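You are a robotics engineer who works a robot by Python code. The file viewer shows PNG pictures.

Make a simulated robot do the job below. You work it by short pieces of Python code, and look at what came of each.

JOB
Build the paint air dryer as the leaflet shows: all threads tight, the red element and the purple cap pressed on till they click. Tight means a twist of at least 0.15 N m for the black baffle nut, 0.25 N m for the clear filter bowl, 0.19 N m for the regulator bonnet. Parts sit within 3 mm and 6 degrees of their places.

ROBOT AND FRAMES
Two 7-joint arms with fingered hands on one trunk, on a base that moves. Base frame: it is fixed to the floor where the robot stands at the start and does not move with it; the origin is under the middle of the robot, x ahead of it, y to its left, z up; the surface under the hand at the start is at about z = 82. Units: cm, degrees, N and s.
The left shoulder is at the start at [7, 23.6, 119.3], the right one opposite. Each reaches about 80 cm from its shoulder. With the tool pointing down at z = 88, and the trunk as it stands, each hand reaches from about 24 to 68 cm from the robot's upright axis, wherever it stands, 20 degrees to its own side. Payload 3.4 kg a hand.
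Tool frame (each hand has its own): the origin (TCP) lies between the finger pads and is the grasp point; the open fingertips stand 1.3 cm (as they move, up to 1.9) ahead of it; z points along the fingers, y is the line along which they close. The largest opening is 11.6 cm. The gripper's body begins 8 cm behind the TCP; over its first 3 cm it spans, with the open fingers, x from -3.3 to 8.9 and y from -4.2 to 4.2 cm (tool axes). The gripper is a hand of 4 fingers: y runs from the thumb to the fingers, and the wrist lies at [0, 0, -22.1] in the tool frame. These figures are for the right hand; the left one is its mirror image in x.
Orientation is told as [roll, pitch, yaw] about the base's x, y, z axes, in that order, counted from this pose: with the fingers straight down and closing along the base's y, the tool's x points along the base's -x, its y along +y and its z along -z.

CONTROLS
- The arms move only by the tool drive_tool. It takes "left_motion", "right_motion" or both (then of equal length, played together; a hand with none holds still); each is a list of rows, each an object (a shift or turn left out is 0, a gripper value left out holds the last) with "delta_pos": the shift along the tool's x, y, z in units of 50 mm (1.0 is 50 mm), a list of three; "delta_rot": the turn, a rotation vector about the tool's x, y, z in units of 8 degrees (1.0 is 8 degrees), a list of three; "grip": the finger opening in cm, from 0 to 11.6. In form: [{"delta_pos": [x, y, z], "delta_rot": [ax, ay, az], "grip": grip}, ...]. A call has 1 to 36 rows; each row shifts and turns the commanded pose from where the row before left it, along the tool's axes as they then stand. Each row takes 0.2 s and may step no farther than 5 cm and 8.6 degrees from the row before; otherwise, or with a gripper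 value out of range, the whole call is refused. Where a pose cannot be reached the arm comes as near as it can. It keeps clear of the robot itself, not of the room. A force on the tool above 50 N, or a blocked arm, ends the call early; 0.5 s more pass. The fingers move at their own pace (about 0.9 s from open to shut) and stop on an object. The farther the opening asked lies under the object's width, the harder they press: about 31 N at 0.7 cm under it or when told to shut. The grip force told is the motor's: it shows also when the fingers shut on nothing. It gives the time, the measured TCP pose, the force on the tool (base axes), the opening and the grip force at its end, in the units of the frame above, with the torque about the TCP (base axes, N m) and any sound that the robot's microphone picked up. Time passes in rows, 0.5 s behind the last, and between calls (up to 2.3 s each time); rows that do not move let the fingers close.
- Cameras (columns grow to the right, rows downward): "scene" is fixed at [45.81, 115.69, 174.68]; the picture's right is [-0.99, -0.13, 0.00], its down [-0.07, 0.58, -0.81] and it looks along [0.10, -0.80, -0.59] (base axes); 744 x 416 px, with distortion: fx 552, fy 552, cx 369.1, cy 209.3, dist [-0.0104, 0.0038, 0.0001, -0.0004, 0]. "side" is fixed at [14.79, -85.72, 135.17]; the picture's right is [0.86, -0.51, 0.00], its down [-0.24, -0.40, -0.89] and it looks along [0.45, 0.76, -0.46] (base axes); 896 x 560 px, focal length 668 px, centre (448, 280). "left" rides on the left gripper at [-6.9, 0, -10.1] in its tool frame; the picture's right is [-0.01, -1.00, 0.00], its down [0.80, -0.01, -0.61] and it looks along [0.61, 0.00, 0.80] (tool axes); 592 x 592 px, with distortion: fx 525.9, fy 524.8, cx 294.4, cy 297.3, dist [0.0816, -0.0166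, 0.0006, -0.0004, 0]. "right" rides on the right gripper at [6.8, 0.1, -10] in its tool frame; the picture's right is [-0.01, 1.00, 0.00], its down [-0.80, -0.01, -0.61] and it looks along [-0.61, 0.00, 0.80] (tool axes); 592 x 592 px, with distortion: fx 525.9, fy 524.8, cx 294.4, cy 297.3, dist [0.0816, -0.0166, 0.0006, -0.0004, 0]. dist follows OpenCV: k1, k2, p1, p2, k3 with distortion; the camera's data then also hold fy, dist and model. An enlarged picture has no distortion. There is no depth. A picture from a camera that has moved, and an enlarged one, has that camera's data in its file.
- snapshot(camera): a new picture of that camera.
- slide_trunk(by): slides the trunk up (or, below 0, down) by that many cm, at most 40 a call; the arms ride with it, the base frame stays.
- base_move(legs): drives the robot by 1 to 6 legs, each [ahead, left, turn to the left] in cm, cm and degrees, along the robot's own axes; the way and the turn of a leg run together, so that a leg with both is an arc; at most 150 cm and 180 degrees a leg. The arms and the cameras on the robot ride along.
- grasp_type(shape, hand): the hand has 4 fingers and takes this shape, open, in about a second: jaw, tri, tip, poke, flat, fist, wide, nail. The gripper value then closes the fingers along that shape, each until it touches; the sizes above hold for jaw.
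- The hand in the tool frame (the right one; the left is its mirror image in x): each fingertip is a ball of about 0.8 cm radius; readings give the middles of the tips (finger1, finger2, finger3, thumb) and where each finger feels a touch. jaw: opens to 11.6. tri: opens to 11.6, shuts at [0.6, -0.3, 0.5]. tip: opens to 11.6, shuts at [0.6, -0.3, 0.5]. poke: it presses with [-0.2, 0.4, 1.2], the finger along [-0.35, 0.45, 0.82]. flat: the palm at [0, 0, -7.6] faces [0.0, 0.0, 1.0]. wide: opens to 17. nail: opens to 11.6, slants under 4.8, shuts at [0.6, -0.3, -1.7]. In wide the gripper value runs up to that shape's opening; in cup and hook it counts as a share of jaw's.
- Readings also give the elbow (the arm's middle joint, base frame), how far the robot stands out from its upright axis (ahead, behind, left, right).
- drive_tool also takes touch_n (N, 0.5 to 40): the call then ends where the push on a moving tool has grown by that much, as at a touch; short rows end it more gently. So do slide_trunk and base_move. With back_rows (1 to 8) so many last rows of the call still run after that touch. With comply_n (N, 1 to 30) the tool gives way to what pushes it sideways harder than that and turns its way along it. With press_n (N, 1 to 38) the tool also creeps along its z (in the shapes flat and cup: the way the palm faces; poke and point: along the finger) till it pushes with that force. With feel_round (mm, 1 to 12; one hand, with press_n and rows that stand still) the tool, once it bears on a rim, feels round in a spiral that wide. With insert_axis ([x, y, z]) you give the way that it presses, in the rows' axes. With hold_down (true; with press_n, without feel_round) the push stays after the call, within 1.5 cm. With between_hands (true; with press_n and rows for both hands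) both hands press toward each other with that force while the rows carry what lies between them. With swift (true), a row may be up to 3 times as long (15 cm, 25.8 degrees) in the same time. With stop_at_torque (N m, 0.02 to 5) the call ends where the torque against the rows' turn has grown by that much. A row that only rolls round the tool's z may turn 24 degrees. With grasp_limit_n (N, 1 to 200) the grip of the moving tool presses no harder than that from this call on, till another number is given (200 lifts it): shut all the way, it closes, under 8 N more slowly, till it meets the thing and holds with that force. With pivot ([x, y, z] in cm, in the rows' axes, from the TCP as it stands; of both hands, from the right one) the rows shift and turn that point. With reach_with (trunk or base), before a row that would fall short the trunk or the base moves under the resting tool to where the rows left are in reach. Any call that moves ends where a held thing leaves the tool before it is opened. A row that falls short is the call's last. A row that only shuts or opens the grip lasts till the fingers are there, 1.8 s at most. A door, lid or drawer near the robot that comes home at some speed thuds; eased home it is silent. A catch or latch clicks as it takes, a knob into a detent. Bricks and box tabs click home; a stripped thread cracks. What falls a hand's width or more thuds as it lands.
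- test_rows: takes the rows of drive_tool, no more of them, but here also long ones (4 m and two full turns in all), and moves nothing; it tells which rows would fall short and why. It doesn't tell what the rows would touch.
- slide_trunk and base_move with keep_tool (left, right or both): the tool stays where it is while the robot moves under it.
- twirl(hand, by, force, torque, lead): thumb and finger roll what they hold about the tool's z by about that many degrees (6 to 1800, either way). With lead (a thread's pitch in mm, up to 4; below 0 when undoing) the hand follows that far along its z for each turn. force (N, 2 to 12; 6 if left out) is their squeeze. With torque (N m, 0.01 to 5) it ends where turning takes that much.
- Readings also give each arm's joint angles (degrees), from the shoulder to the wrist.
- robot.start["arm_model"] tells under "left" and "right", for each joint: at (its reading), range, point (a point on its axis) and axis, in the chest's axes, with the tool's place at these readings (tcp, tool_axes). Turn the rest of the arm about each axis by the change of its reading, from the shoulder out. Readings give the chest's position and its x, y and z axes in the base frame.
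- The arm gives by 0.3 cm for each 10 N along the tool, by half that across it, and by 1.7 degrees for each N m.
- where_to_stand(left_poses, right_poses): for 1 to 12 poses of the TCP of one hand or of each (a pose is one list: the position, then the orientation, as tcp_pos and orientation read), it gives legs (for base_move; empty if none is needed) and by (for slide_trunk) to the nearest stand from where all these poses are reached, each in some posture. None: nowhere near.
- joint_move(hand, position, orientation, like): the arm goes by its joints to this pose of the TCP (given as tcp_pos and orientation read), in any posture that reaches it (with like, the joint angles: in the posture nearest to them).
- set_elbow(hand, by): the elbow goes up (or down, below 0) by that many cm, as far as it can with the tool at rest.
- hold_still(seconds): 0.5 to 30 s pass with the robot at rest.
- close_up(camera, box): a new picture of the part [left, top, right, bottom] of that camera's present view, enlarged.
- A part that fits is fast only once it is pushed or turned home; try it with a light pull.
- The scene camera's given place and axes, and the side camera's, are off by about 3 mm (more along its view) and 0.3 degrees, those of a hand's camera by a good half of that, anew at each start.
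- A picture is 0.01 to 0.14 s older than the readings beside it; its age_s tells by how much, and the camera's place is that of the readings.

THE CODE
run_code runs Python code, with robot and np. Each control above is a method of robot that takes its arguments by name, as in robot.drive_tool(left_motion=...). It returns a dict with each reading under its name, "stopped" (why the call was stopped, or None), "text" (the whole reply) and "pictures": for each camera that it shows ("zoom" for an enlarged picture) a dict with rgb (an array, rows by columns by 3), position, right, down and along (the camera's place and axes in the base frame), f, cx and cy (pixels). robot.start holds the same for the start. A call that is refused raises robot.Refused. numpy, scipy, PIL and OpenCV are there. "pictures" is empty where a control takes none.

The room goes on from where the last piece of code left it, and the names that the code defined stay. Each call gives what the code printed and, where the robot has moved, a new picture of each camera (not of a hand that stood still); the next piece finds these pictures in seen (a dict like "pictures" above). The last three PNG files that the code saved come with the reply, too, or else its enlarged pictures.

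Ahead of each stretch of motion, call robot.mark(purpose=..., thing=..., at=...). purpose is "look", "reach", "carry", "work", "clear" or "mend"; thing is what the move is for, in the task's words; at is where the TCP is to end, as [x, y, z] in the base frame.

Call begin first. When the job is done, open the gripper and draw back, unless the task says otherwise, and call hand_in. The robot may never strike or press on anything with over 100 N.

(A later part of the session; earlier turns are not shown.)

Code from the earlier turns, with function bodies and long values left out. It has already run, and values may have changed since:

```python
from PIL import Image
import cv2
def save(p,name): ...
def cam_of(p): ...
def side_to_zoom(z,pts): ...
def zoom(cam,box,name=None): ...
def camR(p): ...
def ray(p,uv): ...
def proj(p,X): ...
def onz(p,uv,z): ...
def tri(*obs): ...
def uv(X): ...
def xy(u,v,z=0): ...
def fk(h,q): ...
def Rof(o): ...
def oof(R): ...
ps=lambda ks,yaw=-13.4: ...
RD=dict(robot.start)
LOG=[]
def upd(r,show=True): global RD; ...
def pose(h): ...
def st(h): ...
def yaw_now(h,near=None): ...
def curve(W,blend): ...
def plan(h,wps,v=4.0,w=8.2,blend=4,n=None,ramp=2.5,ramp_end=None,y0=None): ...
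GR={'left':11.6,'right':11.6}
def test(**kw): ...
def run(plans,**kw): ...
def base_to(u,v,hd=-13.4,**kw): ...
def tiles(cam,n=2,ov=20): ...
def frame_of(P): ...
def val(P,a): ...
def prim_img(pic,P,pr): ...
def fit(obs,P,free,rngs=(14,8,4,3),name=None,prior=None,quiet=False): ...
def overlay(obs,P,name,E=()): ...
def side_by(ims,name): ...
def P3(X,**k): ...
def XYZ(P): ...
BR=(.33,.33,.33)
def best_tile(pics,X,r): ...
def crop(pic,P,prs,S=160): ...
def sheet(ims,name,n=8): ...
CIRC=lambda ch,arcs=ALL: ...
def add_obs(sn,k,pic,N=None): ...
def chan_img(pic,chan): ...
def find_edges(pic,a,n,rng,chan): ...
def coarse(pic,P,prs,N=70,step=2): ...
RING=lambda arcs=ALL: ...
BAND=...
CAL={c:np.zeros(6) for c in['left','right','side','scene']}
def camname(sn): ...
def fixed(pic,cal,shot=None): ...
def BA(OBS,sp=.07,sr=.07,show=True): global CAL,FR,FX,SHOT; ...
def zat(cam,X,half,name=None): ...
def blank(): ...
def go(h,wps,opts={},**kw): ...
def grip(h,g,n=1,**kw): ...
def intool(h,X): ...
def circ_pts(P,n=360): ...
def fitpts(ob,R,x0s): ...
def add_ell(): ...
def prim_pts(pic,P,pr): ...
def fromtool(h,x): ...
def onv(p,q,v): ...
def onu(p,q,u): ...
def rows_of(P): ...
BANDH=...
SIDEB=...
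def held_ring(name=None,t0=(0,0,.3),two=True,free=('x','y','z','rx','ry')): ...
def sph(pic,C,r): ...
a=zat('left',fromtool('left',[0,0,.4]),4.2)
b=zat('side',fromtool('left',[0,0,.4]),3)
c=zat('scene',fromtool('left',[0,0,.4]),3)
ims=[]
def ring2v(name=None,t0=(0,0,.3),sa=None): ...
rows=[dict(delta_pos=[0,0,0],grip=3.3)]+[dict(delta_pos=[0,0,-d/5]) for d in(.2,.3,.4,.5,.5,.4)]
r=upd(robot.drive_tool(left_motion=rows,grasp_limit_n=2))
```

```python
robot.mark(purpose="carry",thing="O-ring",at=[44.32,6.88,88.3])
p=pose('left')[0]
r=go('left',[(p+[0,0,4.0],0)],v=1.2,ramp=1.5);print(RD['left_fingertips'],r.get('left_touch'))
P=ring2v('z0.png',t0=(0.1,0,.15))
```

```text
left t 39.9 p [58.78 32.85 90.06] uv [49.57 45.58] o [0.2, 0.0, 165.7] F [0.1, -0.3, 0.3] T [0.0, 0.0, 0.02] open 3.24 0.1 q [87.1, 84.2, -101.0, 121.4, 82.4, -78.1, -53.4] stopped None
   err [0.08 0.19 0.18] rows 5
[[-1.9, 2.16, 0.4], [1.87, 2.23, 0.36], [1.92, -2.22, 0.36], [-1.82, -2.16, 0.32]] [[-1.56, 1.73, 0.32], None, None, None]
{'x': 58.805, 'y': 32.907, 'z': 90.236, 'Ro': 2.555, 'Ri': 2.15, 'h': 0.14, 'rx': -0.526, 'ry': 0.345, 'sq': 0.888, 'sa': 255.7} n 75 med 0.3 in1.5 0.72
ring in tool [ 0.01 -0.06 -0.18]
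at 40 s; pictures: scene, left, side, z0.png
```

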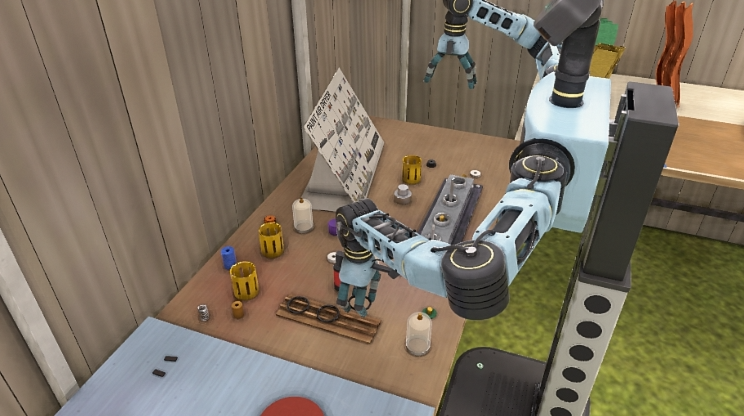

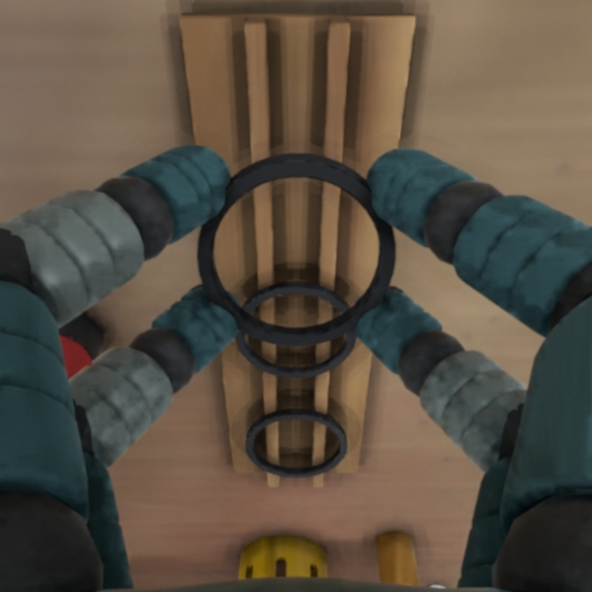

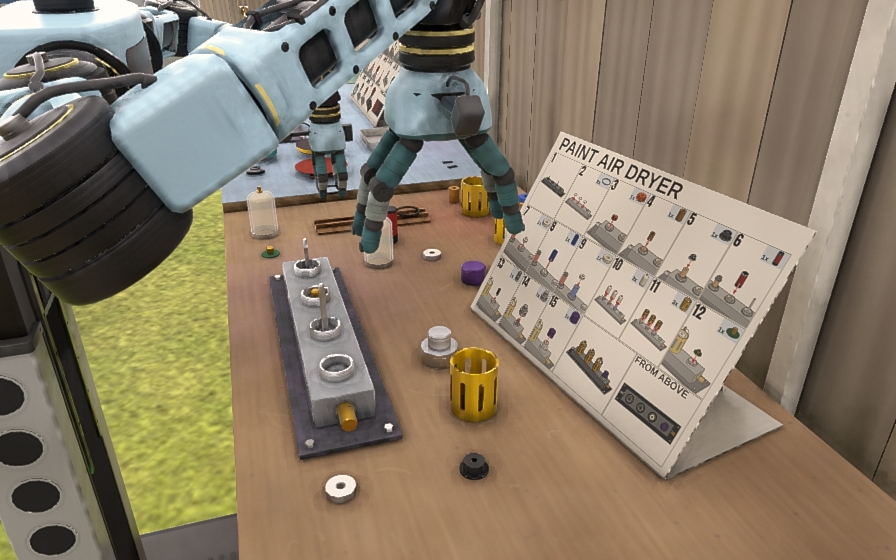

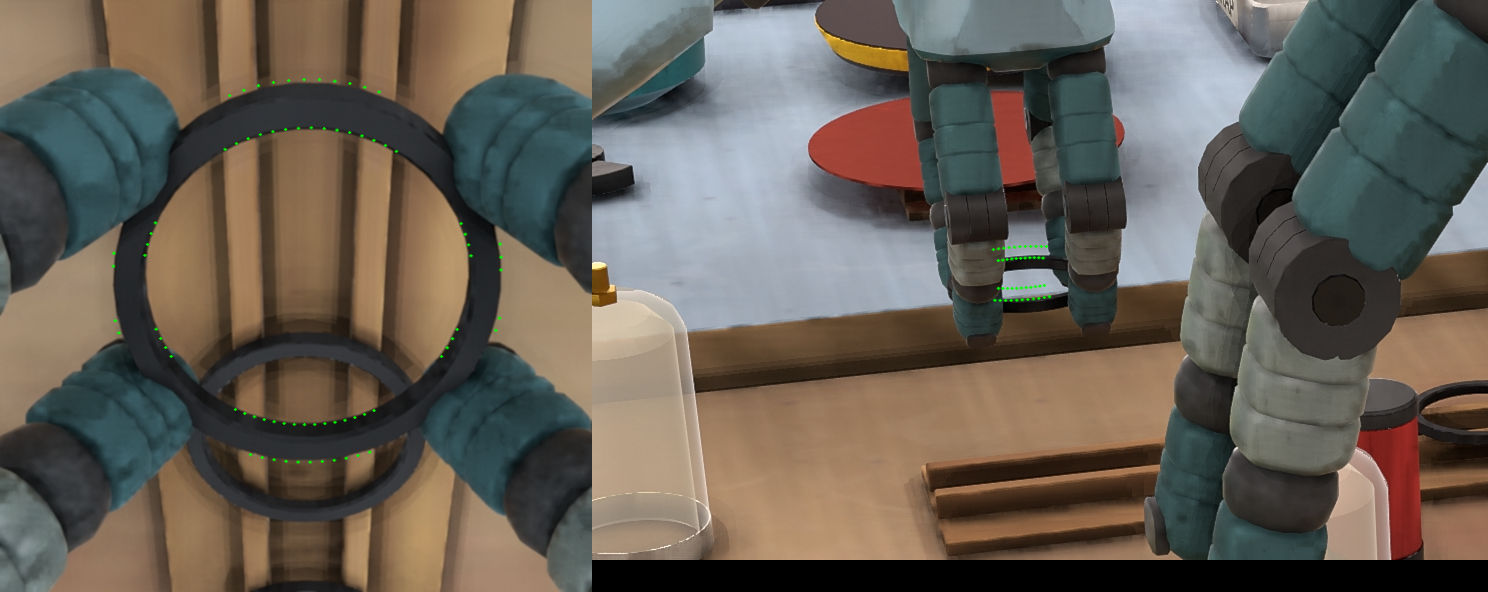

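```python
p=pose('left')[0];Q=FX['P1'].copy()
PL=plan('left',[(p+[-1,-2,5],0),([Q[0],Q[1],95.3],0),([Q[0],Q[1],90.6],0)],v=3.0,blend=[4,1.5],ramp=2,ramp_end=3)
print(test(left=PL))
r=run(dict(left=PL));print(RD['left_fingertips'],r.get('left_touch'))
a=zat('left',fromtool('left',[0,0,1.3]),4);b=zat('side',fromtool('left',[0,0,1.3]),3);d=zat('right',fromtool('left',[0,0,1.3]),3)
side_by([a,d],'z0.png');save(b,'z1.png')
```

```text
every row is in reach
left fingertips at the last pose, as now bent (base frame): [[41.9, 5.3, 90.0], [45.6, 4.4, 90.0], [46.7, 8.6, 90.1], [43.1, 9.5, 90.1]]
left t 43.5 p [44.19  6.95 90.55] uv [41.38 17.  ] o [-0.3, 0.1, 165.7] F [0.1, -0.5, 0.0] T [-0.03, 0.0, 0.03] open 3.33 0.0 q [88.5, 32.0, -103.5, 130.8, 79.4, -80.4, 8.6] stopped None
   err [-0.13  0.07 -0.05] rows 15
[[-1.85, 2.16, 0.24], [1.87, 2.23, 0.36], [1.9, -2.27, 0.4], [-1.81, -2.35, 0.28]] [[-1.71, 1.74, 0.27], [1.6, 1.83, 0.32], [1.78, -1.9, 0.42], [-1.53, -1.88, 0.43]]
at 43 s; pictures: scene, left, side, z0.png, z1.png
```

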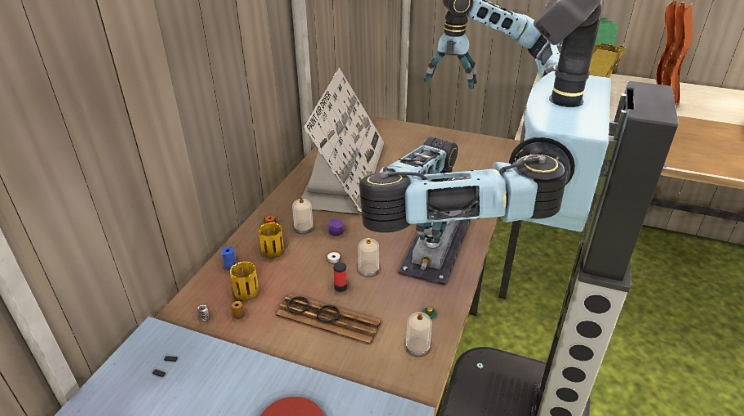

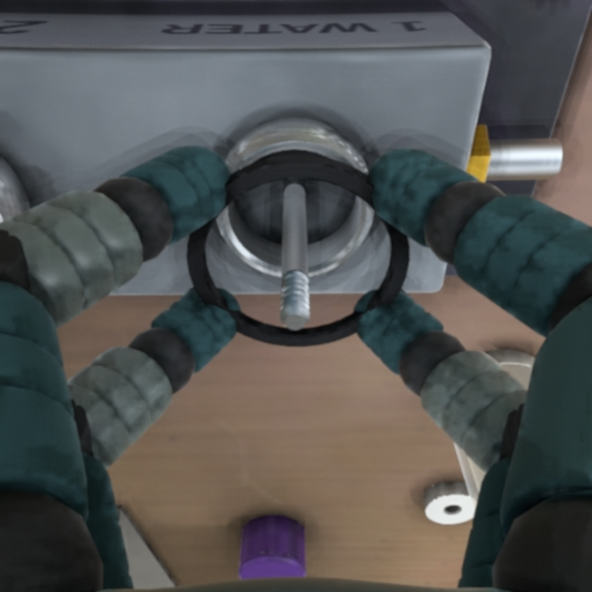

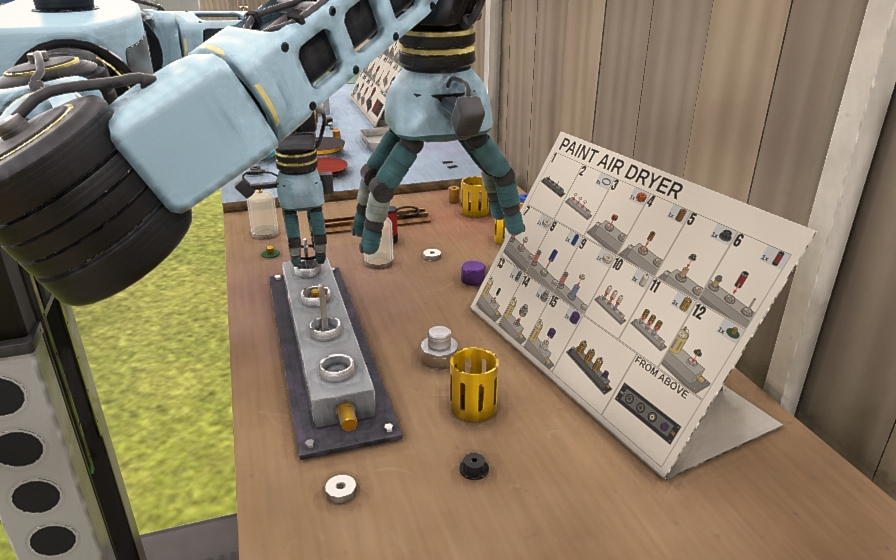

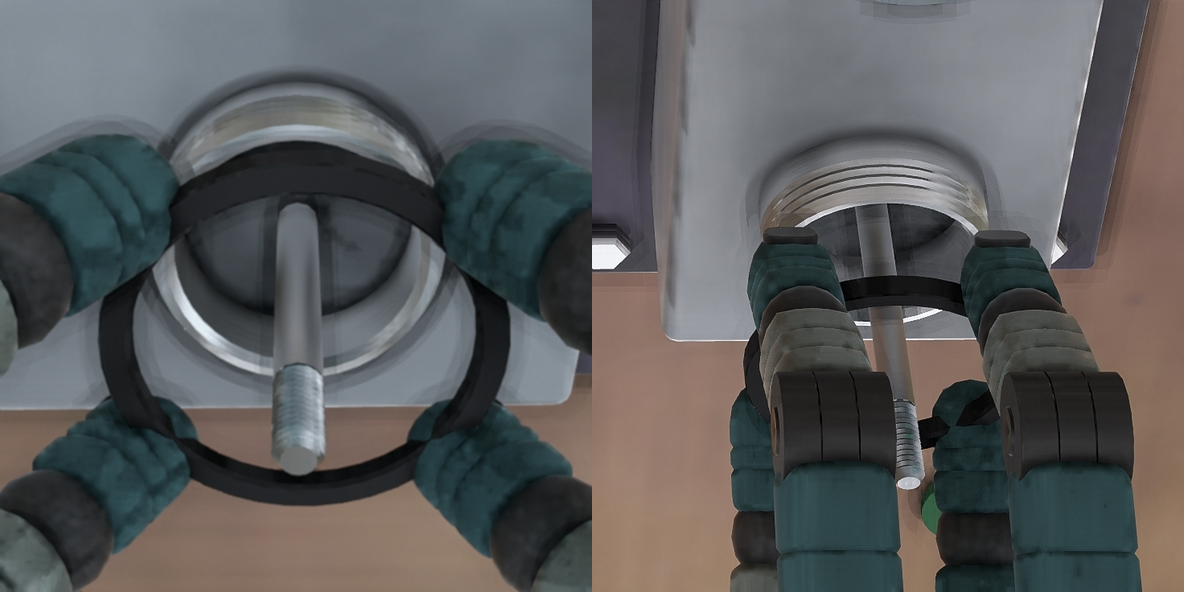

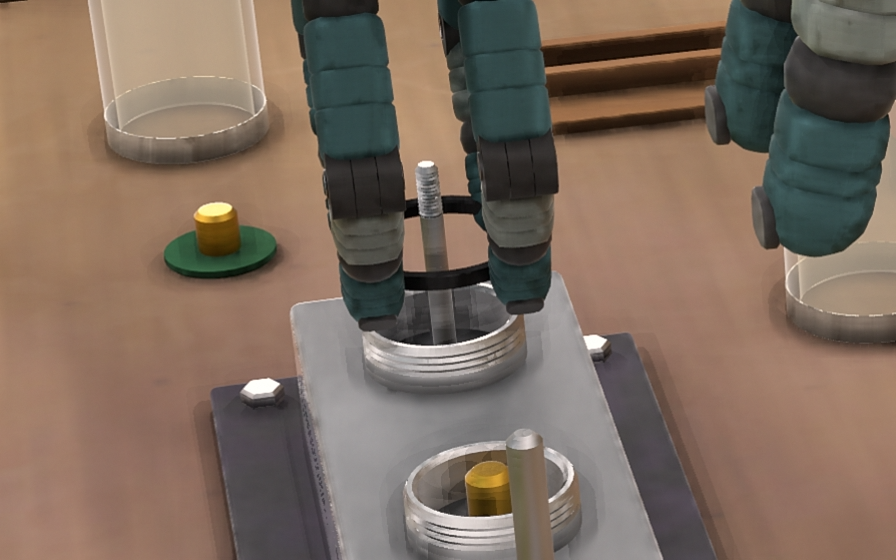

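```python
LD=(-.33,-.33,-.33,0);LB=(.33,.33,.33,0)
def band(o1,o2,i1,i2): return [(('circ','Ro','h',o1),LD),(('circ','Ro',lambda P:-P['h'],o2),LD),(('circ','Ri','h',i2),LB),(('circ','Ri',lambda P:-P['h'],i1),LB)]
BH=band([(160,203),(95,110),(250,267)],[(-20,22),(78,86),(-86,-77)],[(150,172),(190,212),(100,120),(240,262)],[(-30,30),(60,75),(-75,-60)])
BS=band([(170,200)],[(-20,22)],[(170,200)],[(-20,22)])
Pr=P3(fromtool('left',[0.05,0,.15]),Ro=2.555,Ri=2.15,h=.14,rx=0,ry=0)
Pr=fit([(a,BH)],Pr,['x','y','z','rx','ry'],rngs=(14,8,4,3));print('ring',uv(XYZ(Pr)),intool('left',XYZ(Pr)))
Pr2=fit([(a,BH),(b,BS)],Pr,['x','y','z','rx','ry'],rngs=(8,4,3));print('ring2',uv(XYZ(Pr2)))
RIMH=[(('circ','R',0,[(-25,26),(100,170),(192,262)]),BR)]
Pp=fit([(a,RIMH)],P3(FX['P1'],R=2.0),['x','y','z'],rngs=(12,6,3));print('port',uv(XYZ(Pp)))
Pp2=fit([(a,RIMH)],P3(FX['P1'],R=2.0),['x','y'],rngs=(12,6,3));print('port zfix',uv(XYZ(Pp2)))
overlay([(a,BH),(b,BAND)],Pr,'z0.png');overlay([(a,RIMH)],Pp,'z1.png',Pp['_E'])
print('rod tip',uv(tri((a,(297,460)),(b,(426,164)),(d,(316,484)))[0]),uv(tri((b,(426,164)),(d,(316,484)))[0]),uv(onz(a,(297,460),92.8)))
```

```text
{'x': 44.267, 'y': 6.902, 'z': 90.333, 'Ro': 2.555, 'Ri': 2.15, 'h': 0.14, 'rx': 3.633, 'ry': -7.607} n 44 med 0.87 in1.5 0.64
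ring [41.46 16.97 90.33] [0.09 0.03 0.22]
{'x': 44.289, 'y': 6.943, 'z': 90.322, 'Ro': 2.555, 'Ri': 2.15, 'h': 0.14, 'rx': -1.127, 'ry': -7.181} n 76 med 1.0 in1.5 0.54
ring2 [41.47 17.02 90.32]
{'x': 44.361, 'y': 6.862, 'z': 88.323, 'R': 2.0} n 45 med 0.19 in1.5 0.89
port [41.56 16.96 88.32]
{'x': 44.382, 'y': 6.857, 'z': 88.284, 'R': 2.0} n 44 med 0.34 in1.5 0.91
port zfix [41.58 16.96 88.28]
rod tip [41.5  16.92 92.68] [41.48 17.1  92.58] [41.43 16.92 92.8 ]
at 43 s; pictures: z0.png, z1.png
```

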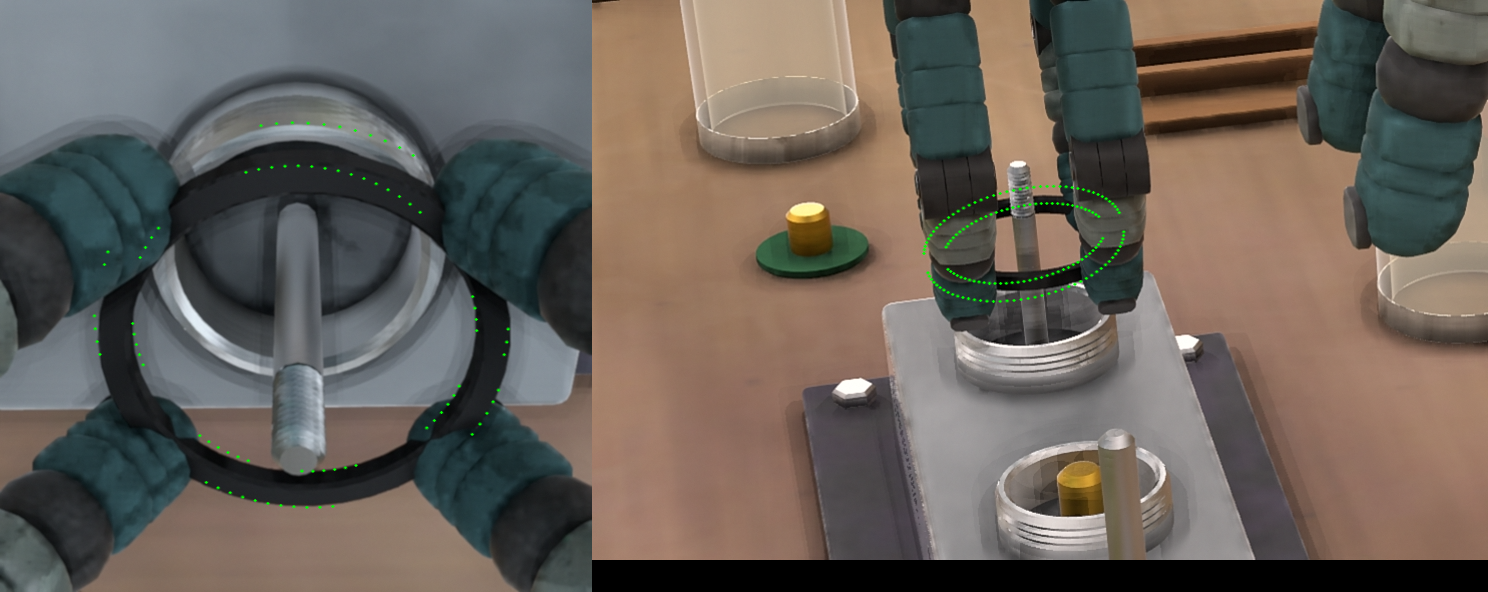

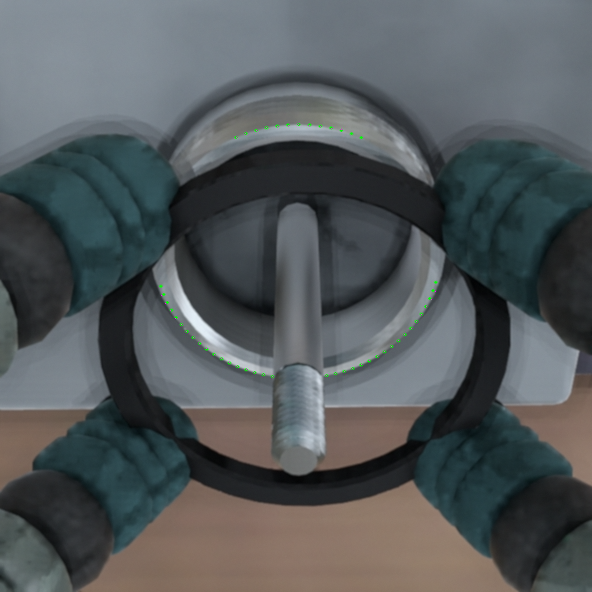

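```python
Pr=P3(fromtool('left',[0.05,0,.15]),Ro=2.555,Ri=2.15,h=.14,rx=0,ry=0)
Pr=coarse(a,Pr,BH,N=30)
Pr=fit([(a,BH)],Pr,['x','y','z'],rngs=(12,8,4));print('ring',uv(XYZ(Pr)),intool('left',XYZ(Pr)))
Pr=fit([(a,BH),(b,BS)],Pr,['x','y','z','rx','ry'],rngs=(8,4,3));print('ring2',uv(XYZ(Pr)),intool('left',XYZ(Pr)))
overlay([(a,BH),(b,BAND)],Pr,'z0.png')
```

```text
{'x': 44.491, 'y': 6.897, 'z': 90.341, 'Ro': 2.555, 'Ri': 2.15, 'h': 0.14, 'rx': 0.0, 'ry': 0.0} n 76 med 0.69 in1.5 0.93
ring [41.68 17.02 90.34] [ 0.3  -0.02  0.21]
{'x': 44.505, 'y': 6.894, 'z': 90.315, 'Ro': 2.555, 'Ri': 2.15, 'h': 0.14, 'rx': 0.018, 'ry': -0.094} n 112 med 0.61 in1.5 0.88
ring2 [41.7  17.02 90.32] [ 0.32 -0.02  0.24]
at 43 s; pictures: z0.png
```

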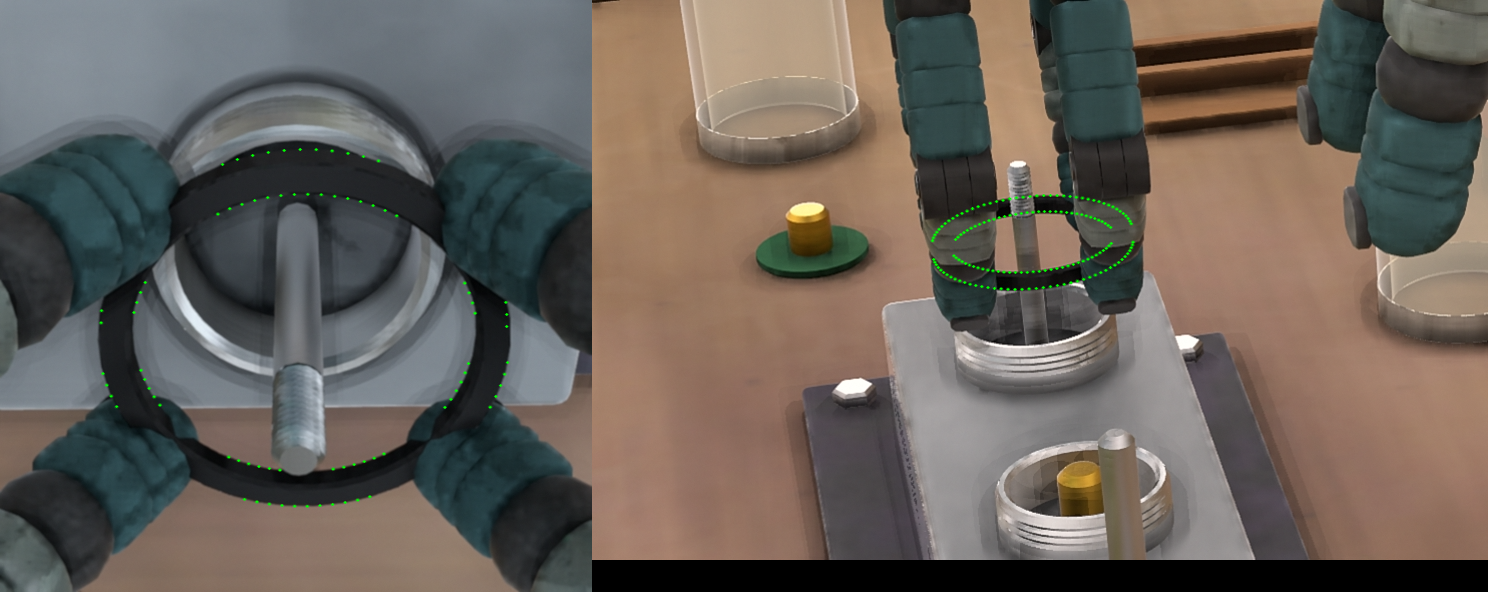

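```python
p=pose('left')[0];T=p+xy(-.09,-.06,0);T[2]=88.33
r=go('left',[([T[0],T[1],89.6],0),(T,0)],v=.6,blend=.3,ramp=1,ramp_end=1.5);print(RD['left_fingertips'],r.get('left_touch'))
a=zat('left',fromtool('left',[0,0,.3]),4);b=zat('side',fromtool('left',[0,0,.3]),3)
side_by([a,b],'z0.png')
```

```text
left t 46.1 p [44.23  6.86 88.31] uv [41.44 16.92] o [-0.2, 0.1, 165.7] F [-0.8, -0.1, 0.2] T [-0.03, -0.01, -0.01] open 3.23 0.0 q [86.1, 31.5, -105.9, 129.6, 75.5, -78.7, 8.7] stopped None
   err [ 0.14 -0.05 -0.02] rows 5
[[-1.85, 2.19, 0.42], [1.9, 2.0, 0.43], [1.91, -2.18, 0.46], [-1.76, -2.24, 0.43]] [[-1.84, 2.08, 0.72], [1.71, 1.79, 0.37], [1.69, -1.88, 0.43], [-1.59, -1.95, 0.39]]
at 46 s; pictures: scene, left, side, z0.png
```

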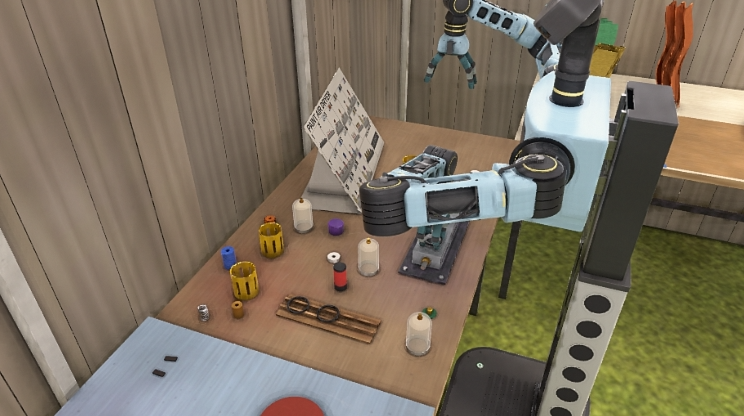

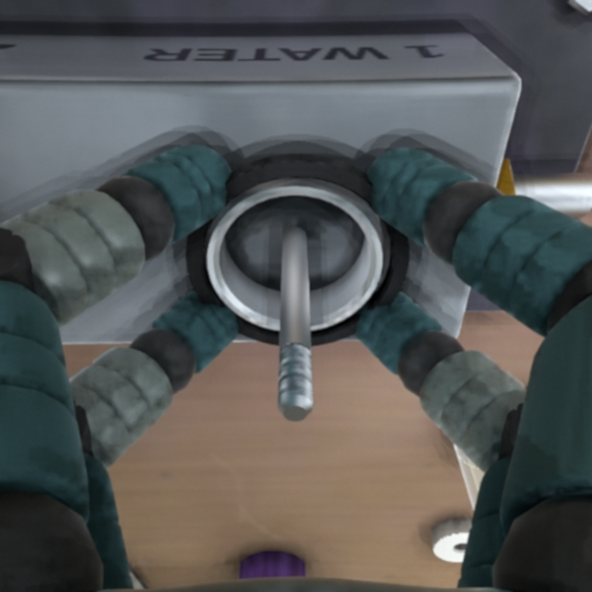

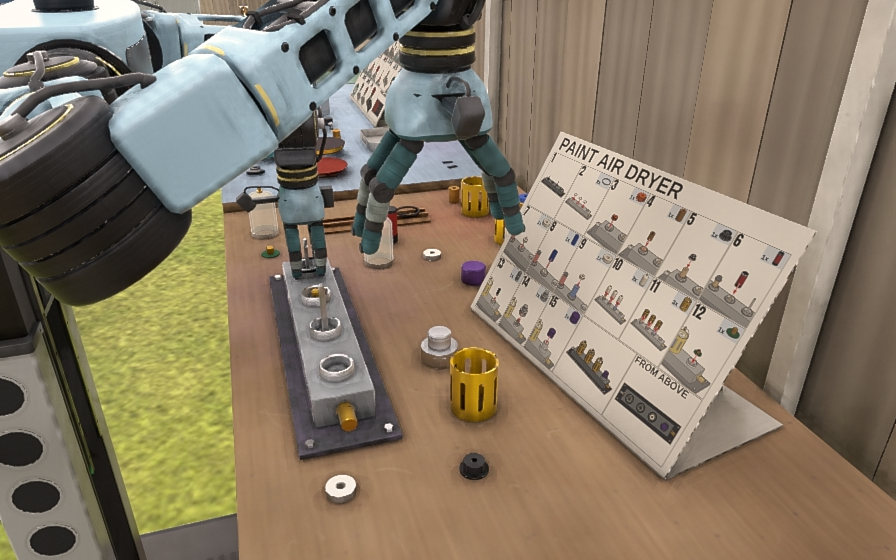

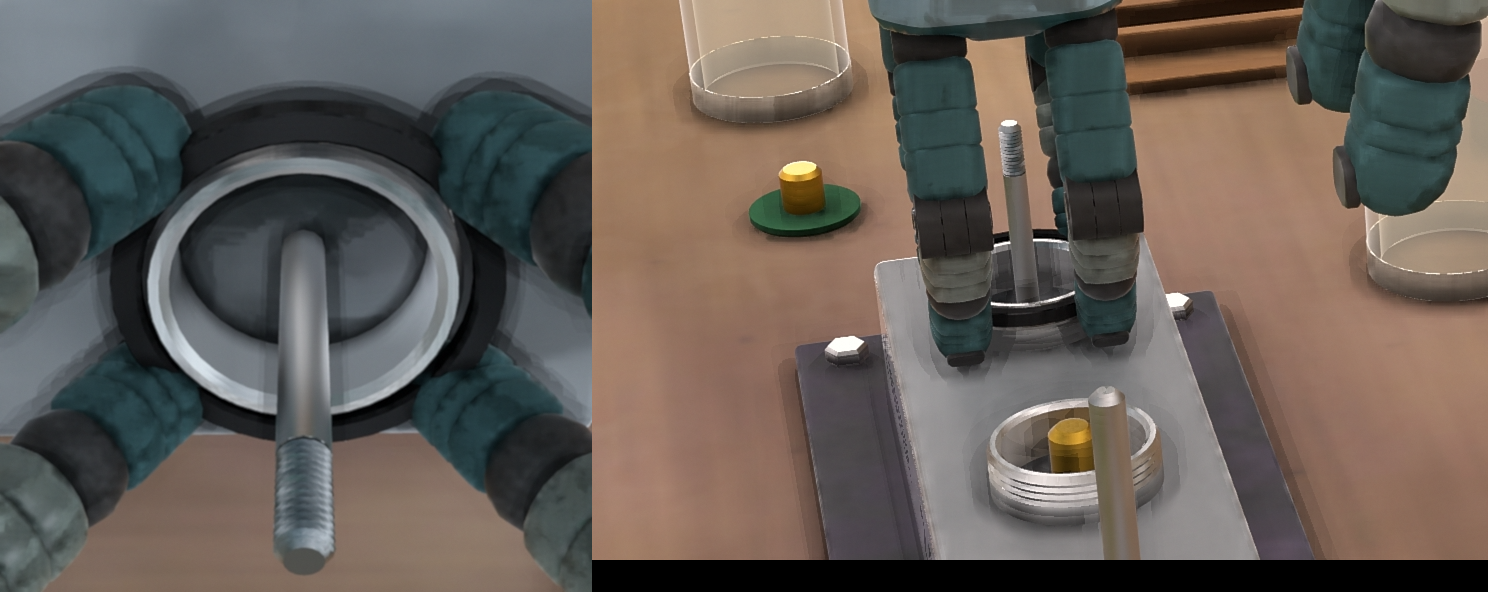

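```python
robot.mark(purpose="clear",thing="O-ring",at=list(pose('left')[0]))
r=grip('left',5.3)
a=zat('left',fromtool('left',[0,0,.8]),4);b=zat('side',fromtool('left',[0,0,.3]),3)
side_by([a,b],'z0.png')
```

```text
left t 47.7 p [44.22  6.88 88.34] uv [41.42 16.94] o [-0.1, -0.2, 165.6] F [0.5, 0.2, 1.0] T [-0.04, -0.05, 0.02] open 5.29 0.1 q [86.0, 31.6, -105.8, 129.6, 75.8, -78.6, 8.5] stopped None
  tips [[-1.82, 3.52, 0.41], [1.86, 3.46, 0.5], [1.91, -3.41, 0.47], [-1.85, -3.55, 0.51]]
at 48 s; pictures: scene, left, side, z0.png
```

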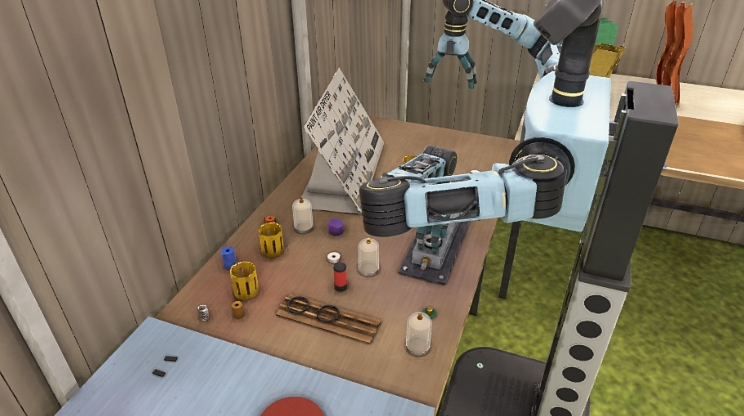

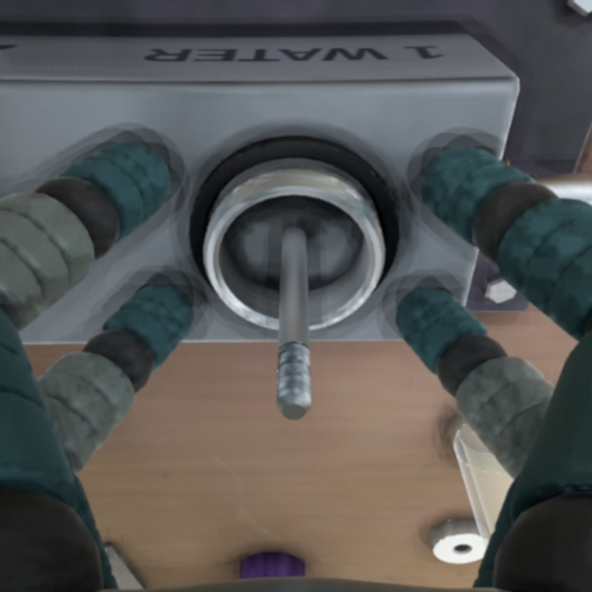

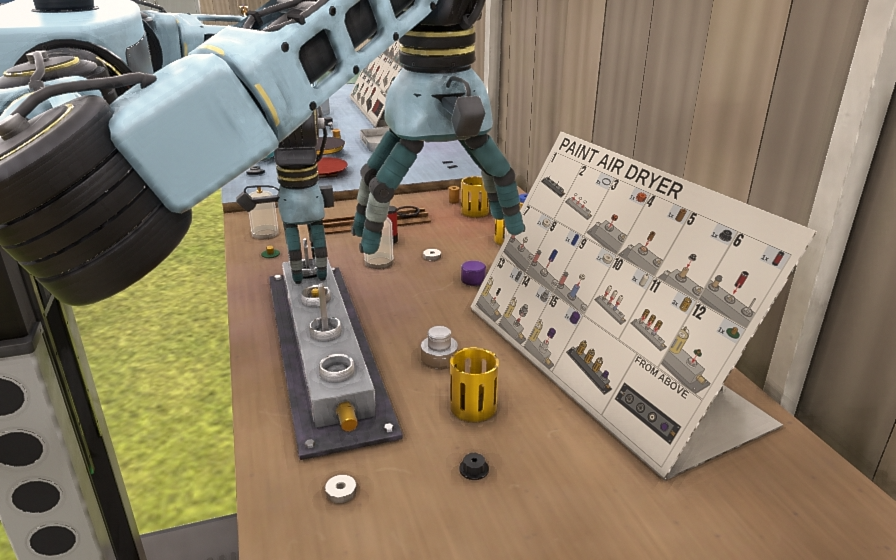

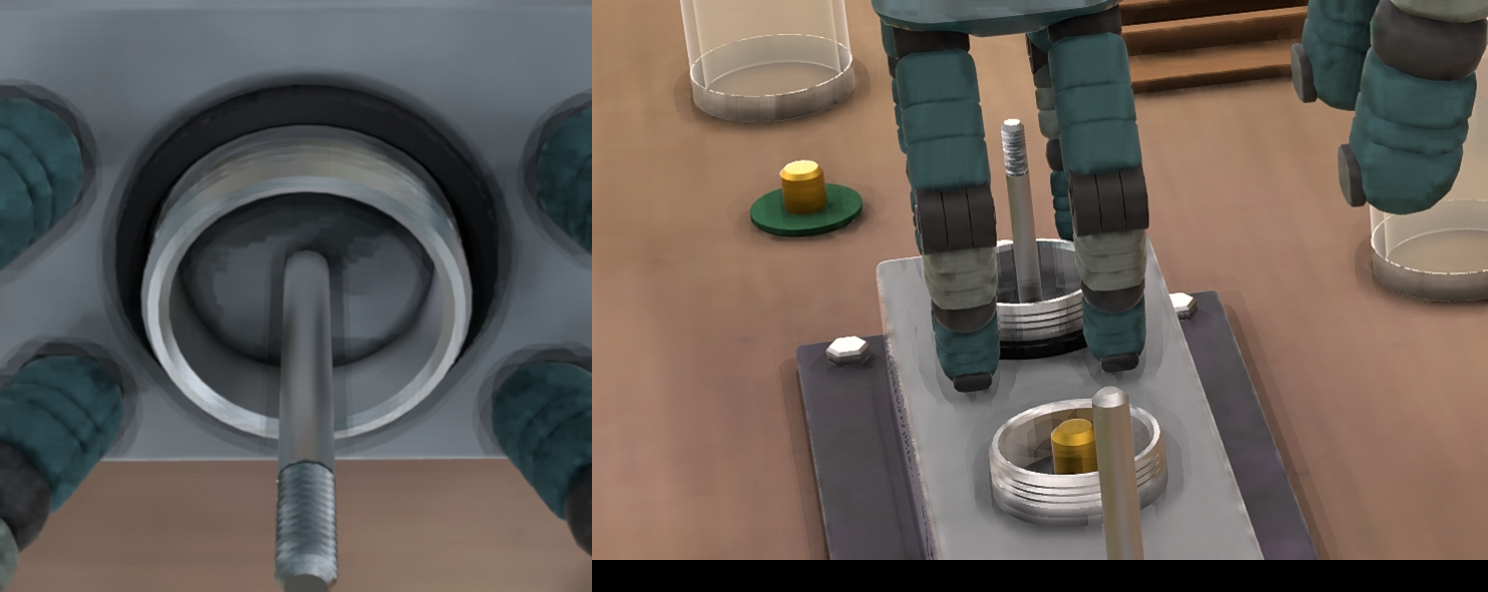

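```python
def ring_on_rack(X):
    a=zat('left',X,4)
    P=coarse(a,P3(X,Ro=2.555,Ri=2.15,h=.14),BAND,N=40)
    P=fit([(a,BAND)],P,['x','y','z']);print('ring',uv(XYZ(P)),'in tool',intool('left',XYZ(P)));return XYZ(P)
X=FX['ring2'].copy();p=pose('left')[0]
robot.mark(purpose="reach",thing="O-ring",at=[X[0],X[1],83.8])
PL=plan('left',[([p[0],p[1],95.5],0),(xy(55,41,95.5),0),([X[0],X[1],90],0),([X[0],X[1],86.0],0)],v=4.2,blend=[2.5,4,3],ramp=2,ramp_end=3)
r=run(dict(left=PL))
X=ring_on_rack(X)
def pick_ring(X):
    T=X+xy(-.1,0,0);T[2]=83.74
    r=go('left',[([T[0],T[1],85.0],0),(T,0)],v=.8,blend=.4,ramp=1,ramp_end=1.5);print(r.get('left_touch'))
    X=ring_on_rack(X);return intool('left',X)
t=pick_ring(X)
save(zat('side',FX['P1'],3),'z0.png')
```

```text
left t 51.2 p [66.4  30.89 85.79] uv [57.43 45.44] o [0.1, 0.2, 165.6] F [0.0, 1.3, -0.3] T [0.02, 0.01, 0.03] open 5.31 0.1 q [88.6, 67.3, -108.0, 100.2, 85.8, -70.8, -57.8] stopped None
   err [-0.07  0.02 -0.21] rows 14
{'x': 66.377, 'y': 30.966, 'z': 83.587, 'Ro': 2.555, 'Ri': 2.15, 'h': 0.14} n 156 med 0.31 in1.5 0.98
ring [57.39 45.51 83.59] in tool [-0.05 -0.07  2.2 ]
left t 52.5 p [66.3  30.87 83.85] uv [57.34 45.39] o [0.1, 0.0, 165.5] F [0.5, -0.4, 0.6] T [-0.04, -0.02, -0.02] open 5.31 0.0 q [86.0, 66.2, -108.5, 98.5, 84.8, -68.2, -57.8] stopped None
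   err [ 0.02 -0.12  0.11] rows 4
None
{'x': 66.439, 'y': 30.866, 'z': 83.519, 'Ro': 2.555, 'Ri': 2.15, 'h': 0.14} n 156 med 0.32 in1.5 0.98
ring [57.48 45.42 83.52] in tool [ 0.14 -0.03  0.33]
at 53 s; pictures: scene, left, side, z0.png
```

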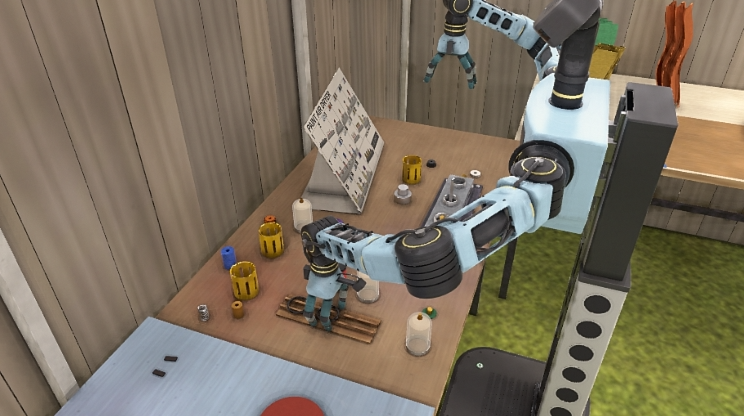

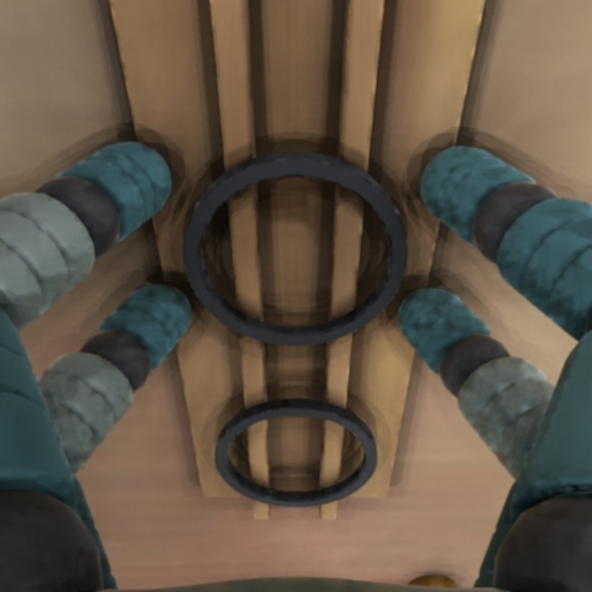

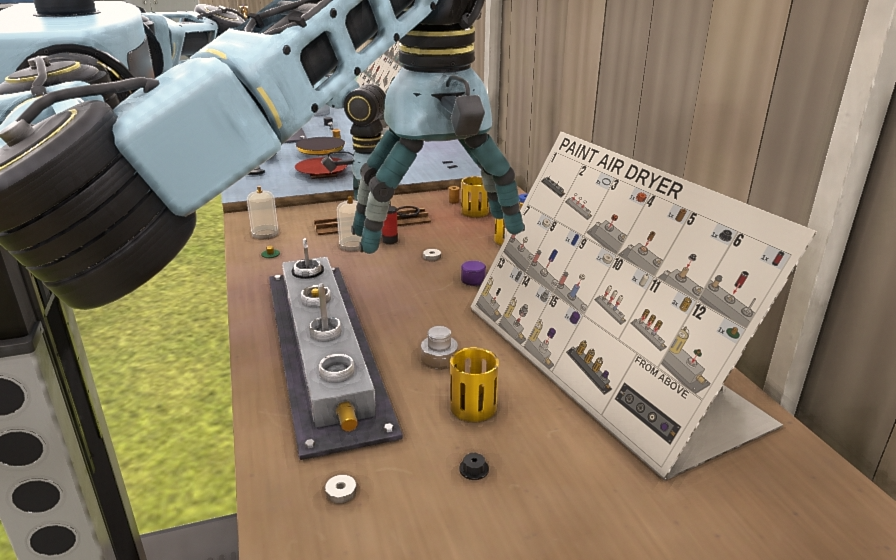

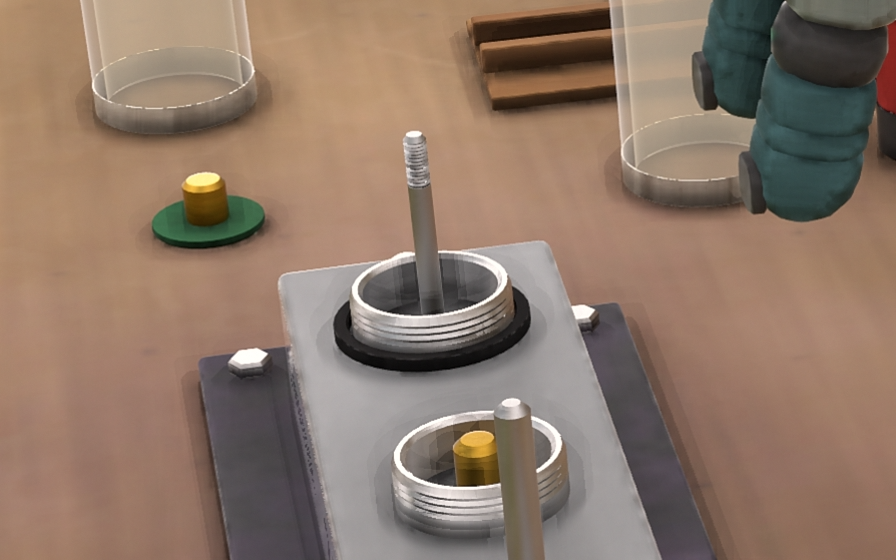

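```python
print(np.array([uv(q[0]) for q in PL]))
for l in LOG[-3:]: print(l['text'][:400].replace('\n',' | '));print([x for x in l['text'].split('\n') if 'sound' in x or 'heard' in x], l['left_elbow'])
b=zoom('side',[290,170,440,275]);c=zoom('scene',[280,220,440,340]);d=zoom('right',[190,440,360,592])
side_by([b,c],'z0.png');save(d,'z1.png')
```

```text
[[41.42 16.94 88.34]
 [41.42 16.94 89.31]
 [41.42 16.94 92.23]
 [42.19 18.3  95.39]
 [44.1  21.68 95.5 ]
 [46.01 25.06 95.5 ]
 [47.92 28.45 95.5 ]
 [49.83 31.83 95.5 ]
 [51.74 35.22 95.5 ]
 [53.64 38.6  95.43]
 [55.43 41.77 94.16]
 [56.8  44.2  91.48]
 [57.48 45.4  88.59]
 [57.5  45.44 86.65]
 [57.5  45.44 86.  ]]
clock: 47.7 | left_tcp_pos: [44.22, 6.88, 88.34] | left_orientation: [-0.1, -0.2, 165.6] | left_force: [0.5, 0.2, 1.0] | left_mean force: [0.09, -0.12, 1.87] | left_wrist_torque: [-0.04, -0.05, 0.02] | left_opening: 5.29 | left_gripper_force: 0.1 | left_shape: jaw | left_fingertips: [[-1.82, 3.52, 0.41], [1.86, 3.46, 0.5], [1.91, -3.41, 0.47], [-1.85, -3.55, 0.51]] | left_touch: [-, [2.04, 3.74, 1.27], -, -] | left_joi
[] [53.05, 35.31, 116.99]
clock: 51.2 | left_tcp_pos: [66.4, 30.89, 85.79] | left_orientation: [0.1, 0.2, 165.6] | left_force: [0.0, 1.3, -0.3] | left_wrist_torque: [0.02, 0.01, 0.03] | left_opening: 5.31 | left_gripper_force: 0.1 | left_shape: jaw | left_fingertips: [[-1.82, 3.52, 0.41], [1.96, 3.54, 0.52], [1.91, -3.55, 0.4], [-1.85, -3.55, 0.51]] | left_joint angles: [88.6, 67.3, -108.0, 100.2, 85.8, -70.8, -57.8] | left_elbow: [44.59, 49.
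[] [44.59, 49.93, 117.98]
clock: 52.5 | left_tcp_pos: [66.3, 30.87, 83.85] | left_orientation: [0.1, 0.0, 165.5] | left_force: [0.5, -0.4, 0.6] | left_wrist_torque: [-0.04, -0.02, -0.02] | left_opening: 5.31 | left_gripper_force: 0.0 | left_shape: jaw | left_fingertips: [[-1.82, 3.52, 0.41], [1.96, 3.54, 0.52], [1.91, -3.55, 0.4], [-1.85, -3.55, 0.51]] | left_joint angles: [86.0, 66.2, -108.5, 98.5, 84.8, -68.2, -57.8] | left_elbow: [44.34, 4
[] [44.34, 49.34, 117.39]
at 53 s; pictures: z0.png, z1.png
```

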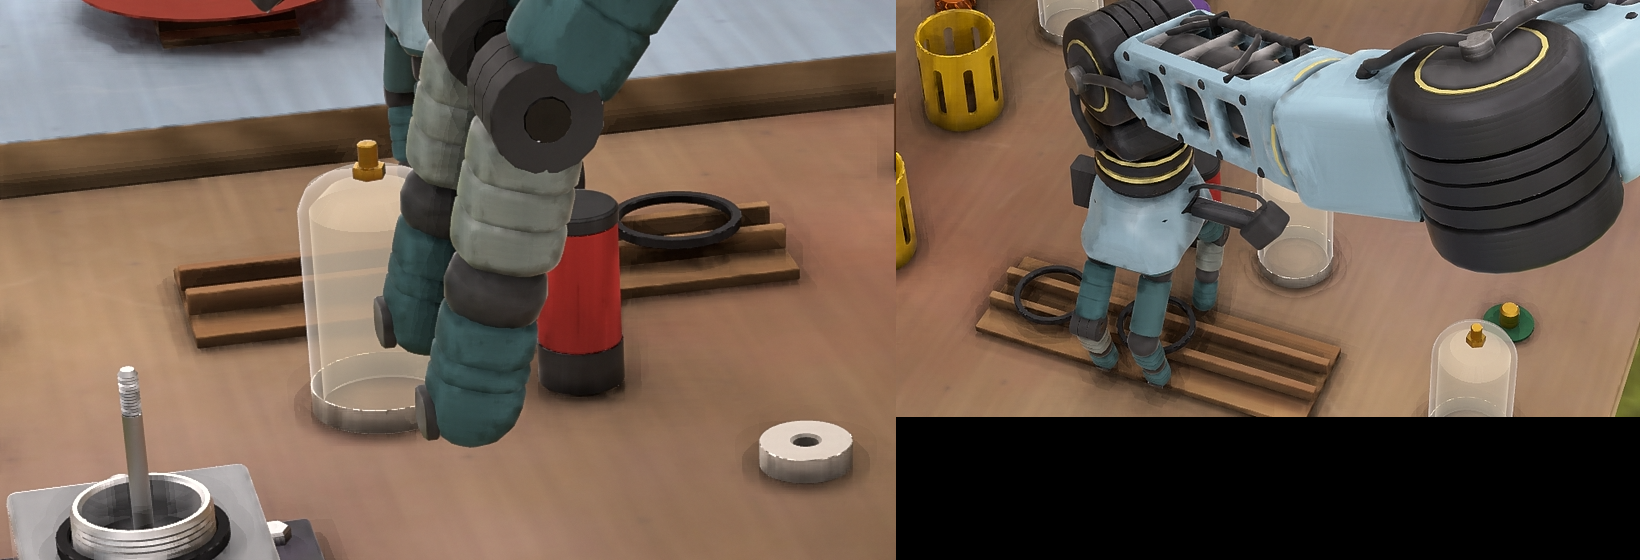

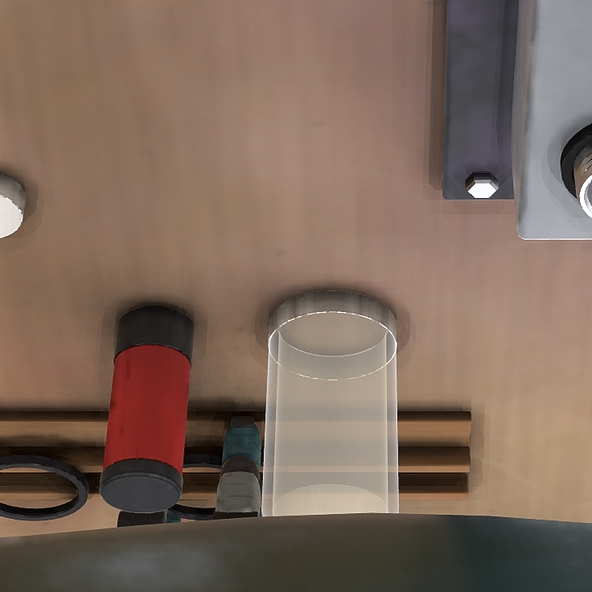

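```python
print(LOG[-2]['text'][-700:])
cz=fixed(c,CAL['scene']);bz=fixed(b,CAL['side']);dz=fixed(d,CAL['right'])
print('bowlA',uv(tri((bz,(365,402)),(dz,(332,345)),(cz,(399,252)))[0]),uv(onz(bz,(367,143),91.9)))
r=upd(robot.drive_tool(left_motion=[dict(delta_pos=[0,0,.2/5],grip=4.7),dict(delta_pos=[0,0,.08/5])]));GR['left']=4.7;st('left');print(r.get('left_touch'))
X=ring_on_rack(X);t=intool('left',X)
def close_lift_ring():
    rows=[dict(delta_pos=[0,0,0],grip=3.05),dict(delta_pos=[0,0,0]),dict(delta_pos=[0,0,0])]+[dict(delta_pos=[0,0,-d/5]) for d in(.15,.3,.4,.5,.6,.6,.4)]
    r=upd(robot.drive_tool(left_motion=rows,grasp_limit_n=3.5));GR['left']=3.05;st('left');print(RD['left_fingertips'],r.get('left_touch'))
    return ring2v('z0.png',t0=(0.15,0,.15))
if t[2]<.2: P=close_lift_ring()
else: blank()
```

```text
111.99]
right_orientation: [-0.2, -0.3, 76.6]
right_force: [-0.4, -0.1, -1.0]
right_wrist_torque: [-0.02, 0.0, 0.0]
right_opening: 11.59
right_gripper_force: 0.1
right_shape: jaw
right_fingertips: [[1.91, 6.61, 0.57], [-1.93, 6.5, 0.48], [-1.9, -6.53, 0.57], [1.95, -6.58, 0.47]]
right_joint angles: [98.3, 83.4, -70.9, 112.5, 102.2, -114.4, -147.7]
right_elbow: [14.7, -44.14, 121.21]
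left joints allow a turn about the tool's z of: [110.0, -230.0]
trunk travel left (down, up): [-70.3, 23.7]
robot x, y, heading: [14.39, 7.8, -13.1]
stands out: [50.6, 26.3, 54.6, 56.9]
chest position: [14.31, 7.78, 119.29]
chest axes: [[0.9743, -0.2252, -0.0021], [0.2252, 0.9743, 0.0001], [0.002, -0.0006, 1.0]]
bowlA [51.56 35.31 82.56] [51.67 35.13 91.9 ]
left t 53.2 p [66.28 30.95 83.77] uv [57.3  45.47] o [0.1, 0.1, 165.5] F [0.0, 0.5, 3.5] T [0.0, -0.02, 0.02] open 4.9 1.6 q [85.9, 66.1, -108.5, 98.4, 84.8, -68.0, -57.8] stopped None
[[-2.0, 3.35, 1.29], [1.72, 3.28, 1.2], [2.07, -3.38, 1.31], [-1.55, -3.39, 1.33]]
{'x': 66.555, 'y': 30.982, 'z': 83.675, 'Ro': 2.555, 'Ri': 2.15, 'h': 0.14} n 156 med 0.35 in1.5 0.97
ring [57.56 45.56 83.68] in tool [ 0.26 -0.1   0.09]
left t 56.2 p [66.34 31.12 86.37] uv [57.32 45.65] o [0.1, 0.1, 165.5] F [0.2, 0.0, -0.7] T [-0.03, -0.04, 0.03] open 4.94 3.0 q [88.3, 68.1, -106.6, 100.9, 85.7, -72.1, -57.8] stopped None
[[-1.95, 3.29, 0.39], [1.92, 3.2, 0.36], [1.89, -3.23, 0.43], [-1.74, -3.2, 0.48]] [[-1.92, 3.49, 1.34], [1.72, 3.42, 1.28], [2.1, -3.46, 1.33], [-1.59, -3.38, 1.3]]
{'x': 66.366, 'y': 31.047, 'z': 86.42, 'Ro': 2.555, 'Ri': 2.15, 'h': 0.14, 'rx': 0.313, 'ry': 0.14, 'sq': 0.998, 'sa': 255.5} n 77 med 0.25 in1.5 0.97
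ring in tool [ 0.04  0.06 -0.05]
at 56 s; pictures: scene, left, side, z0.png
```

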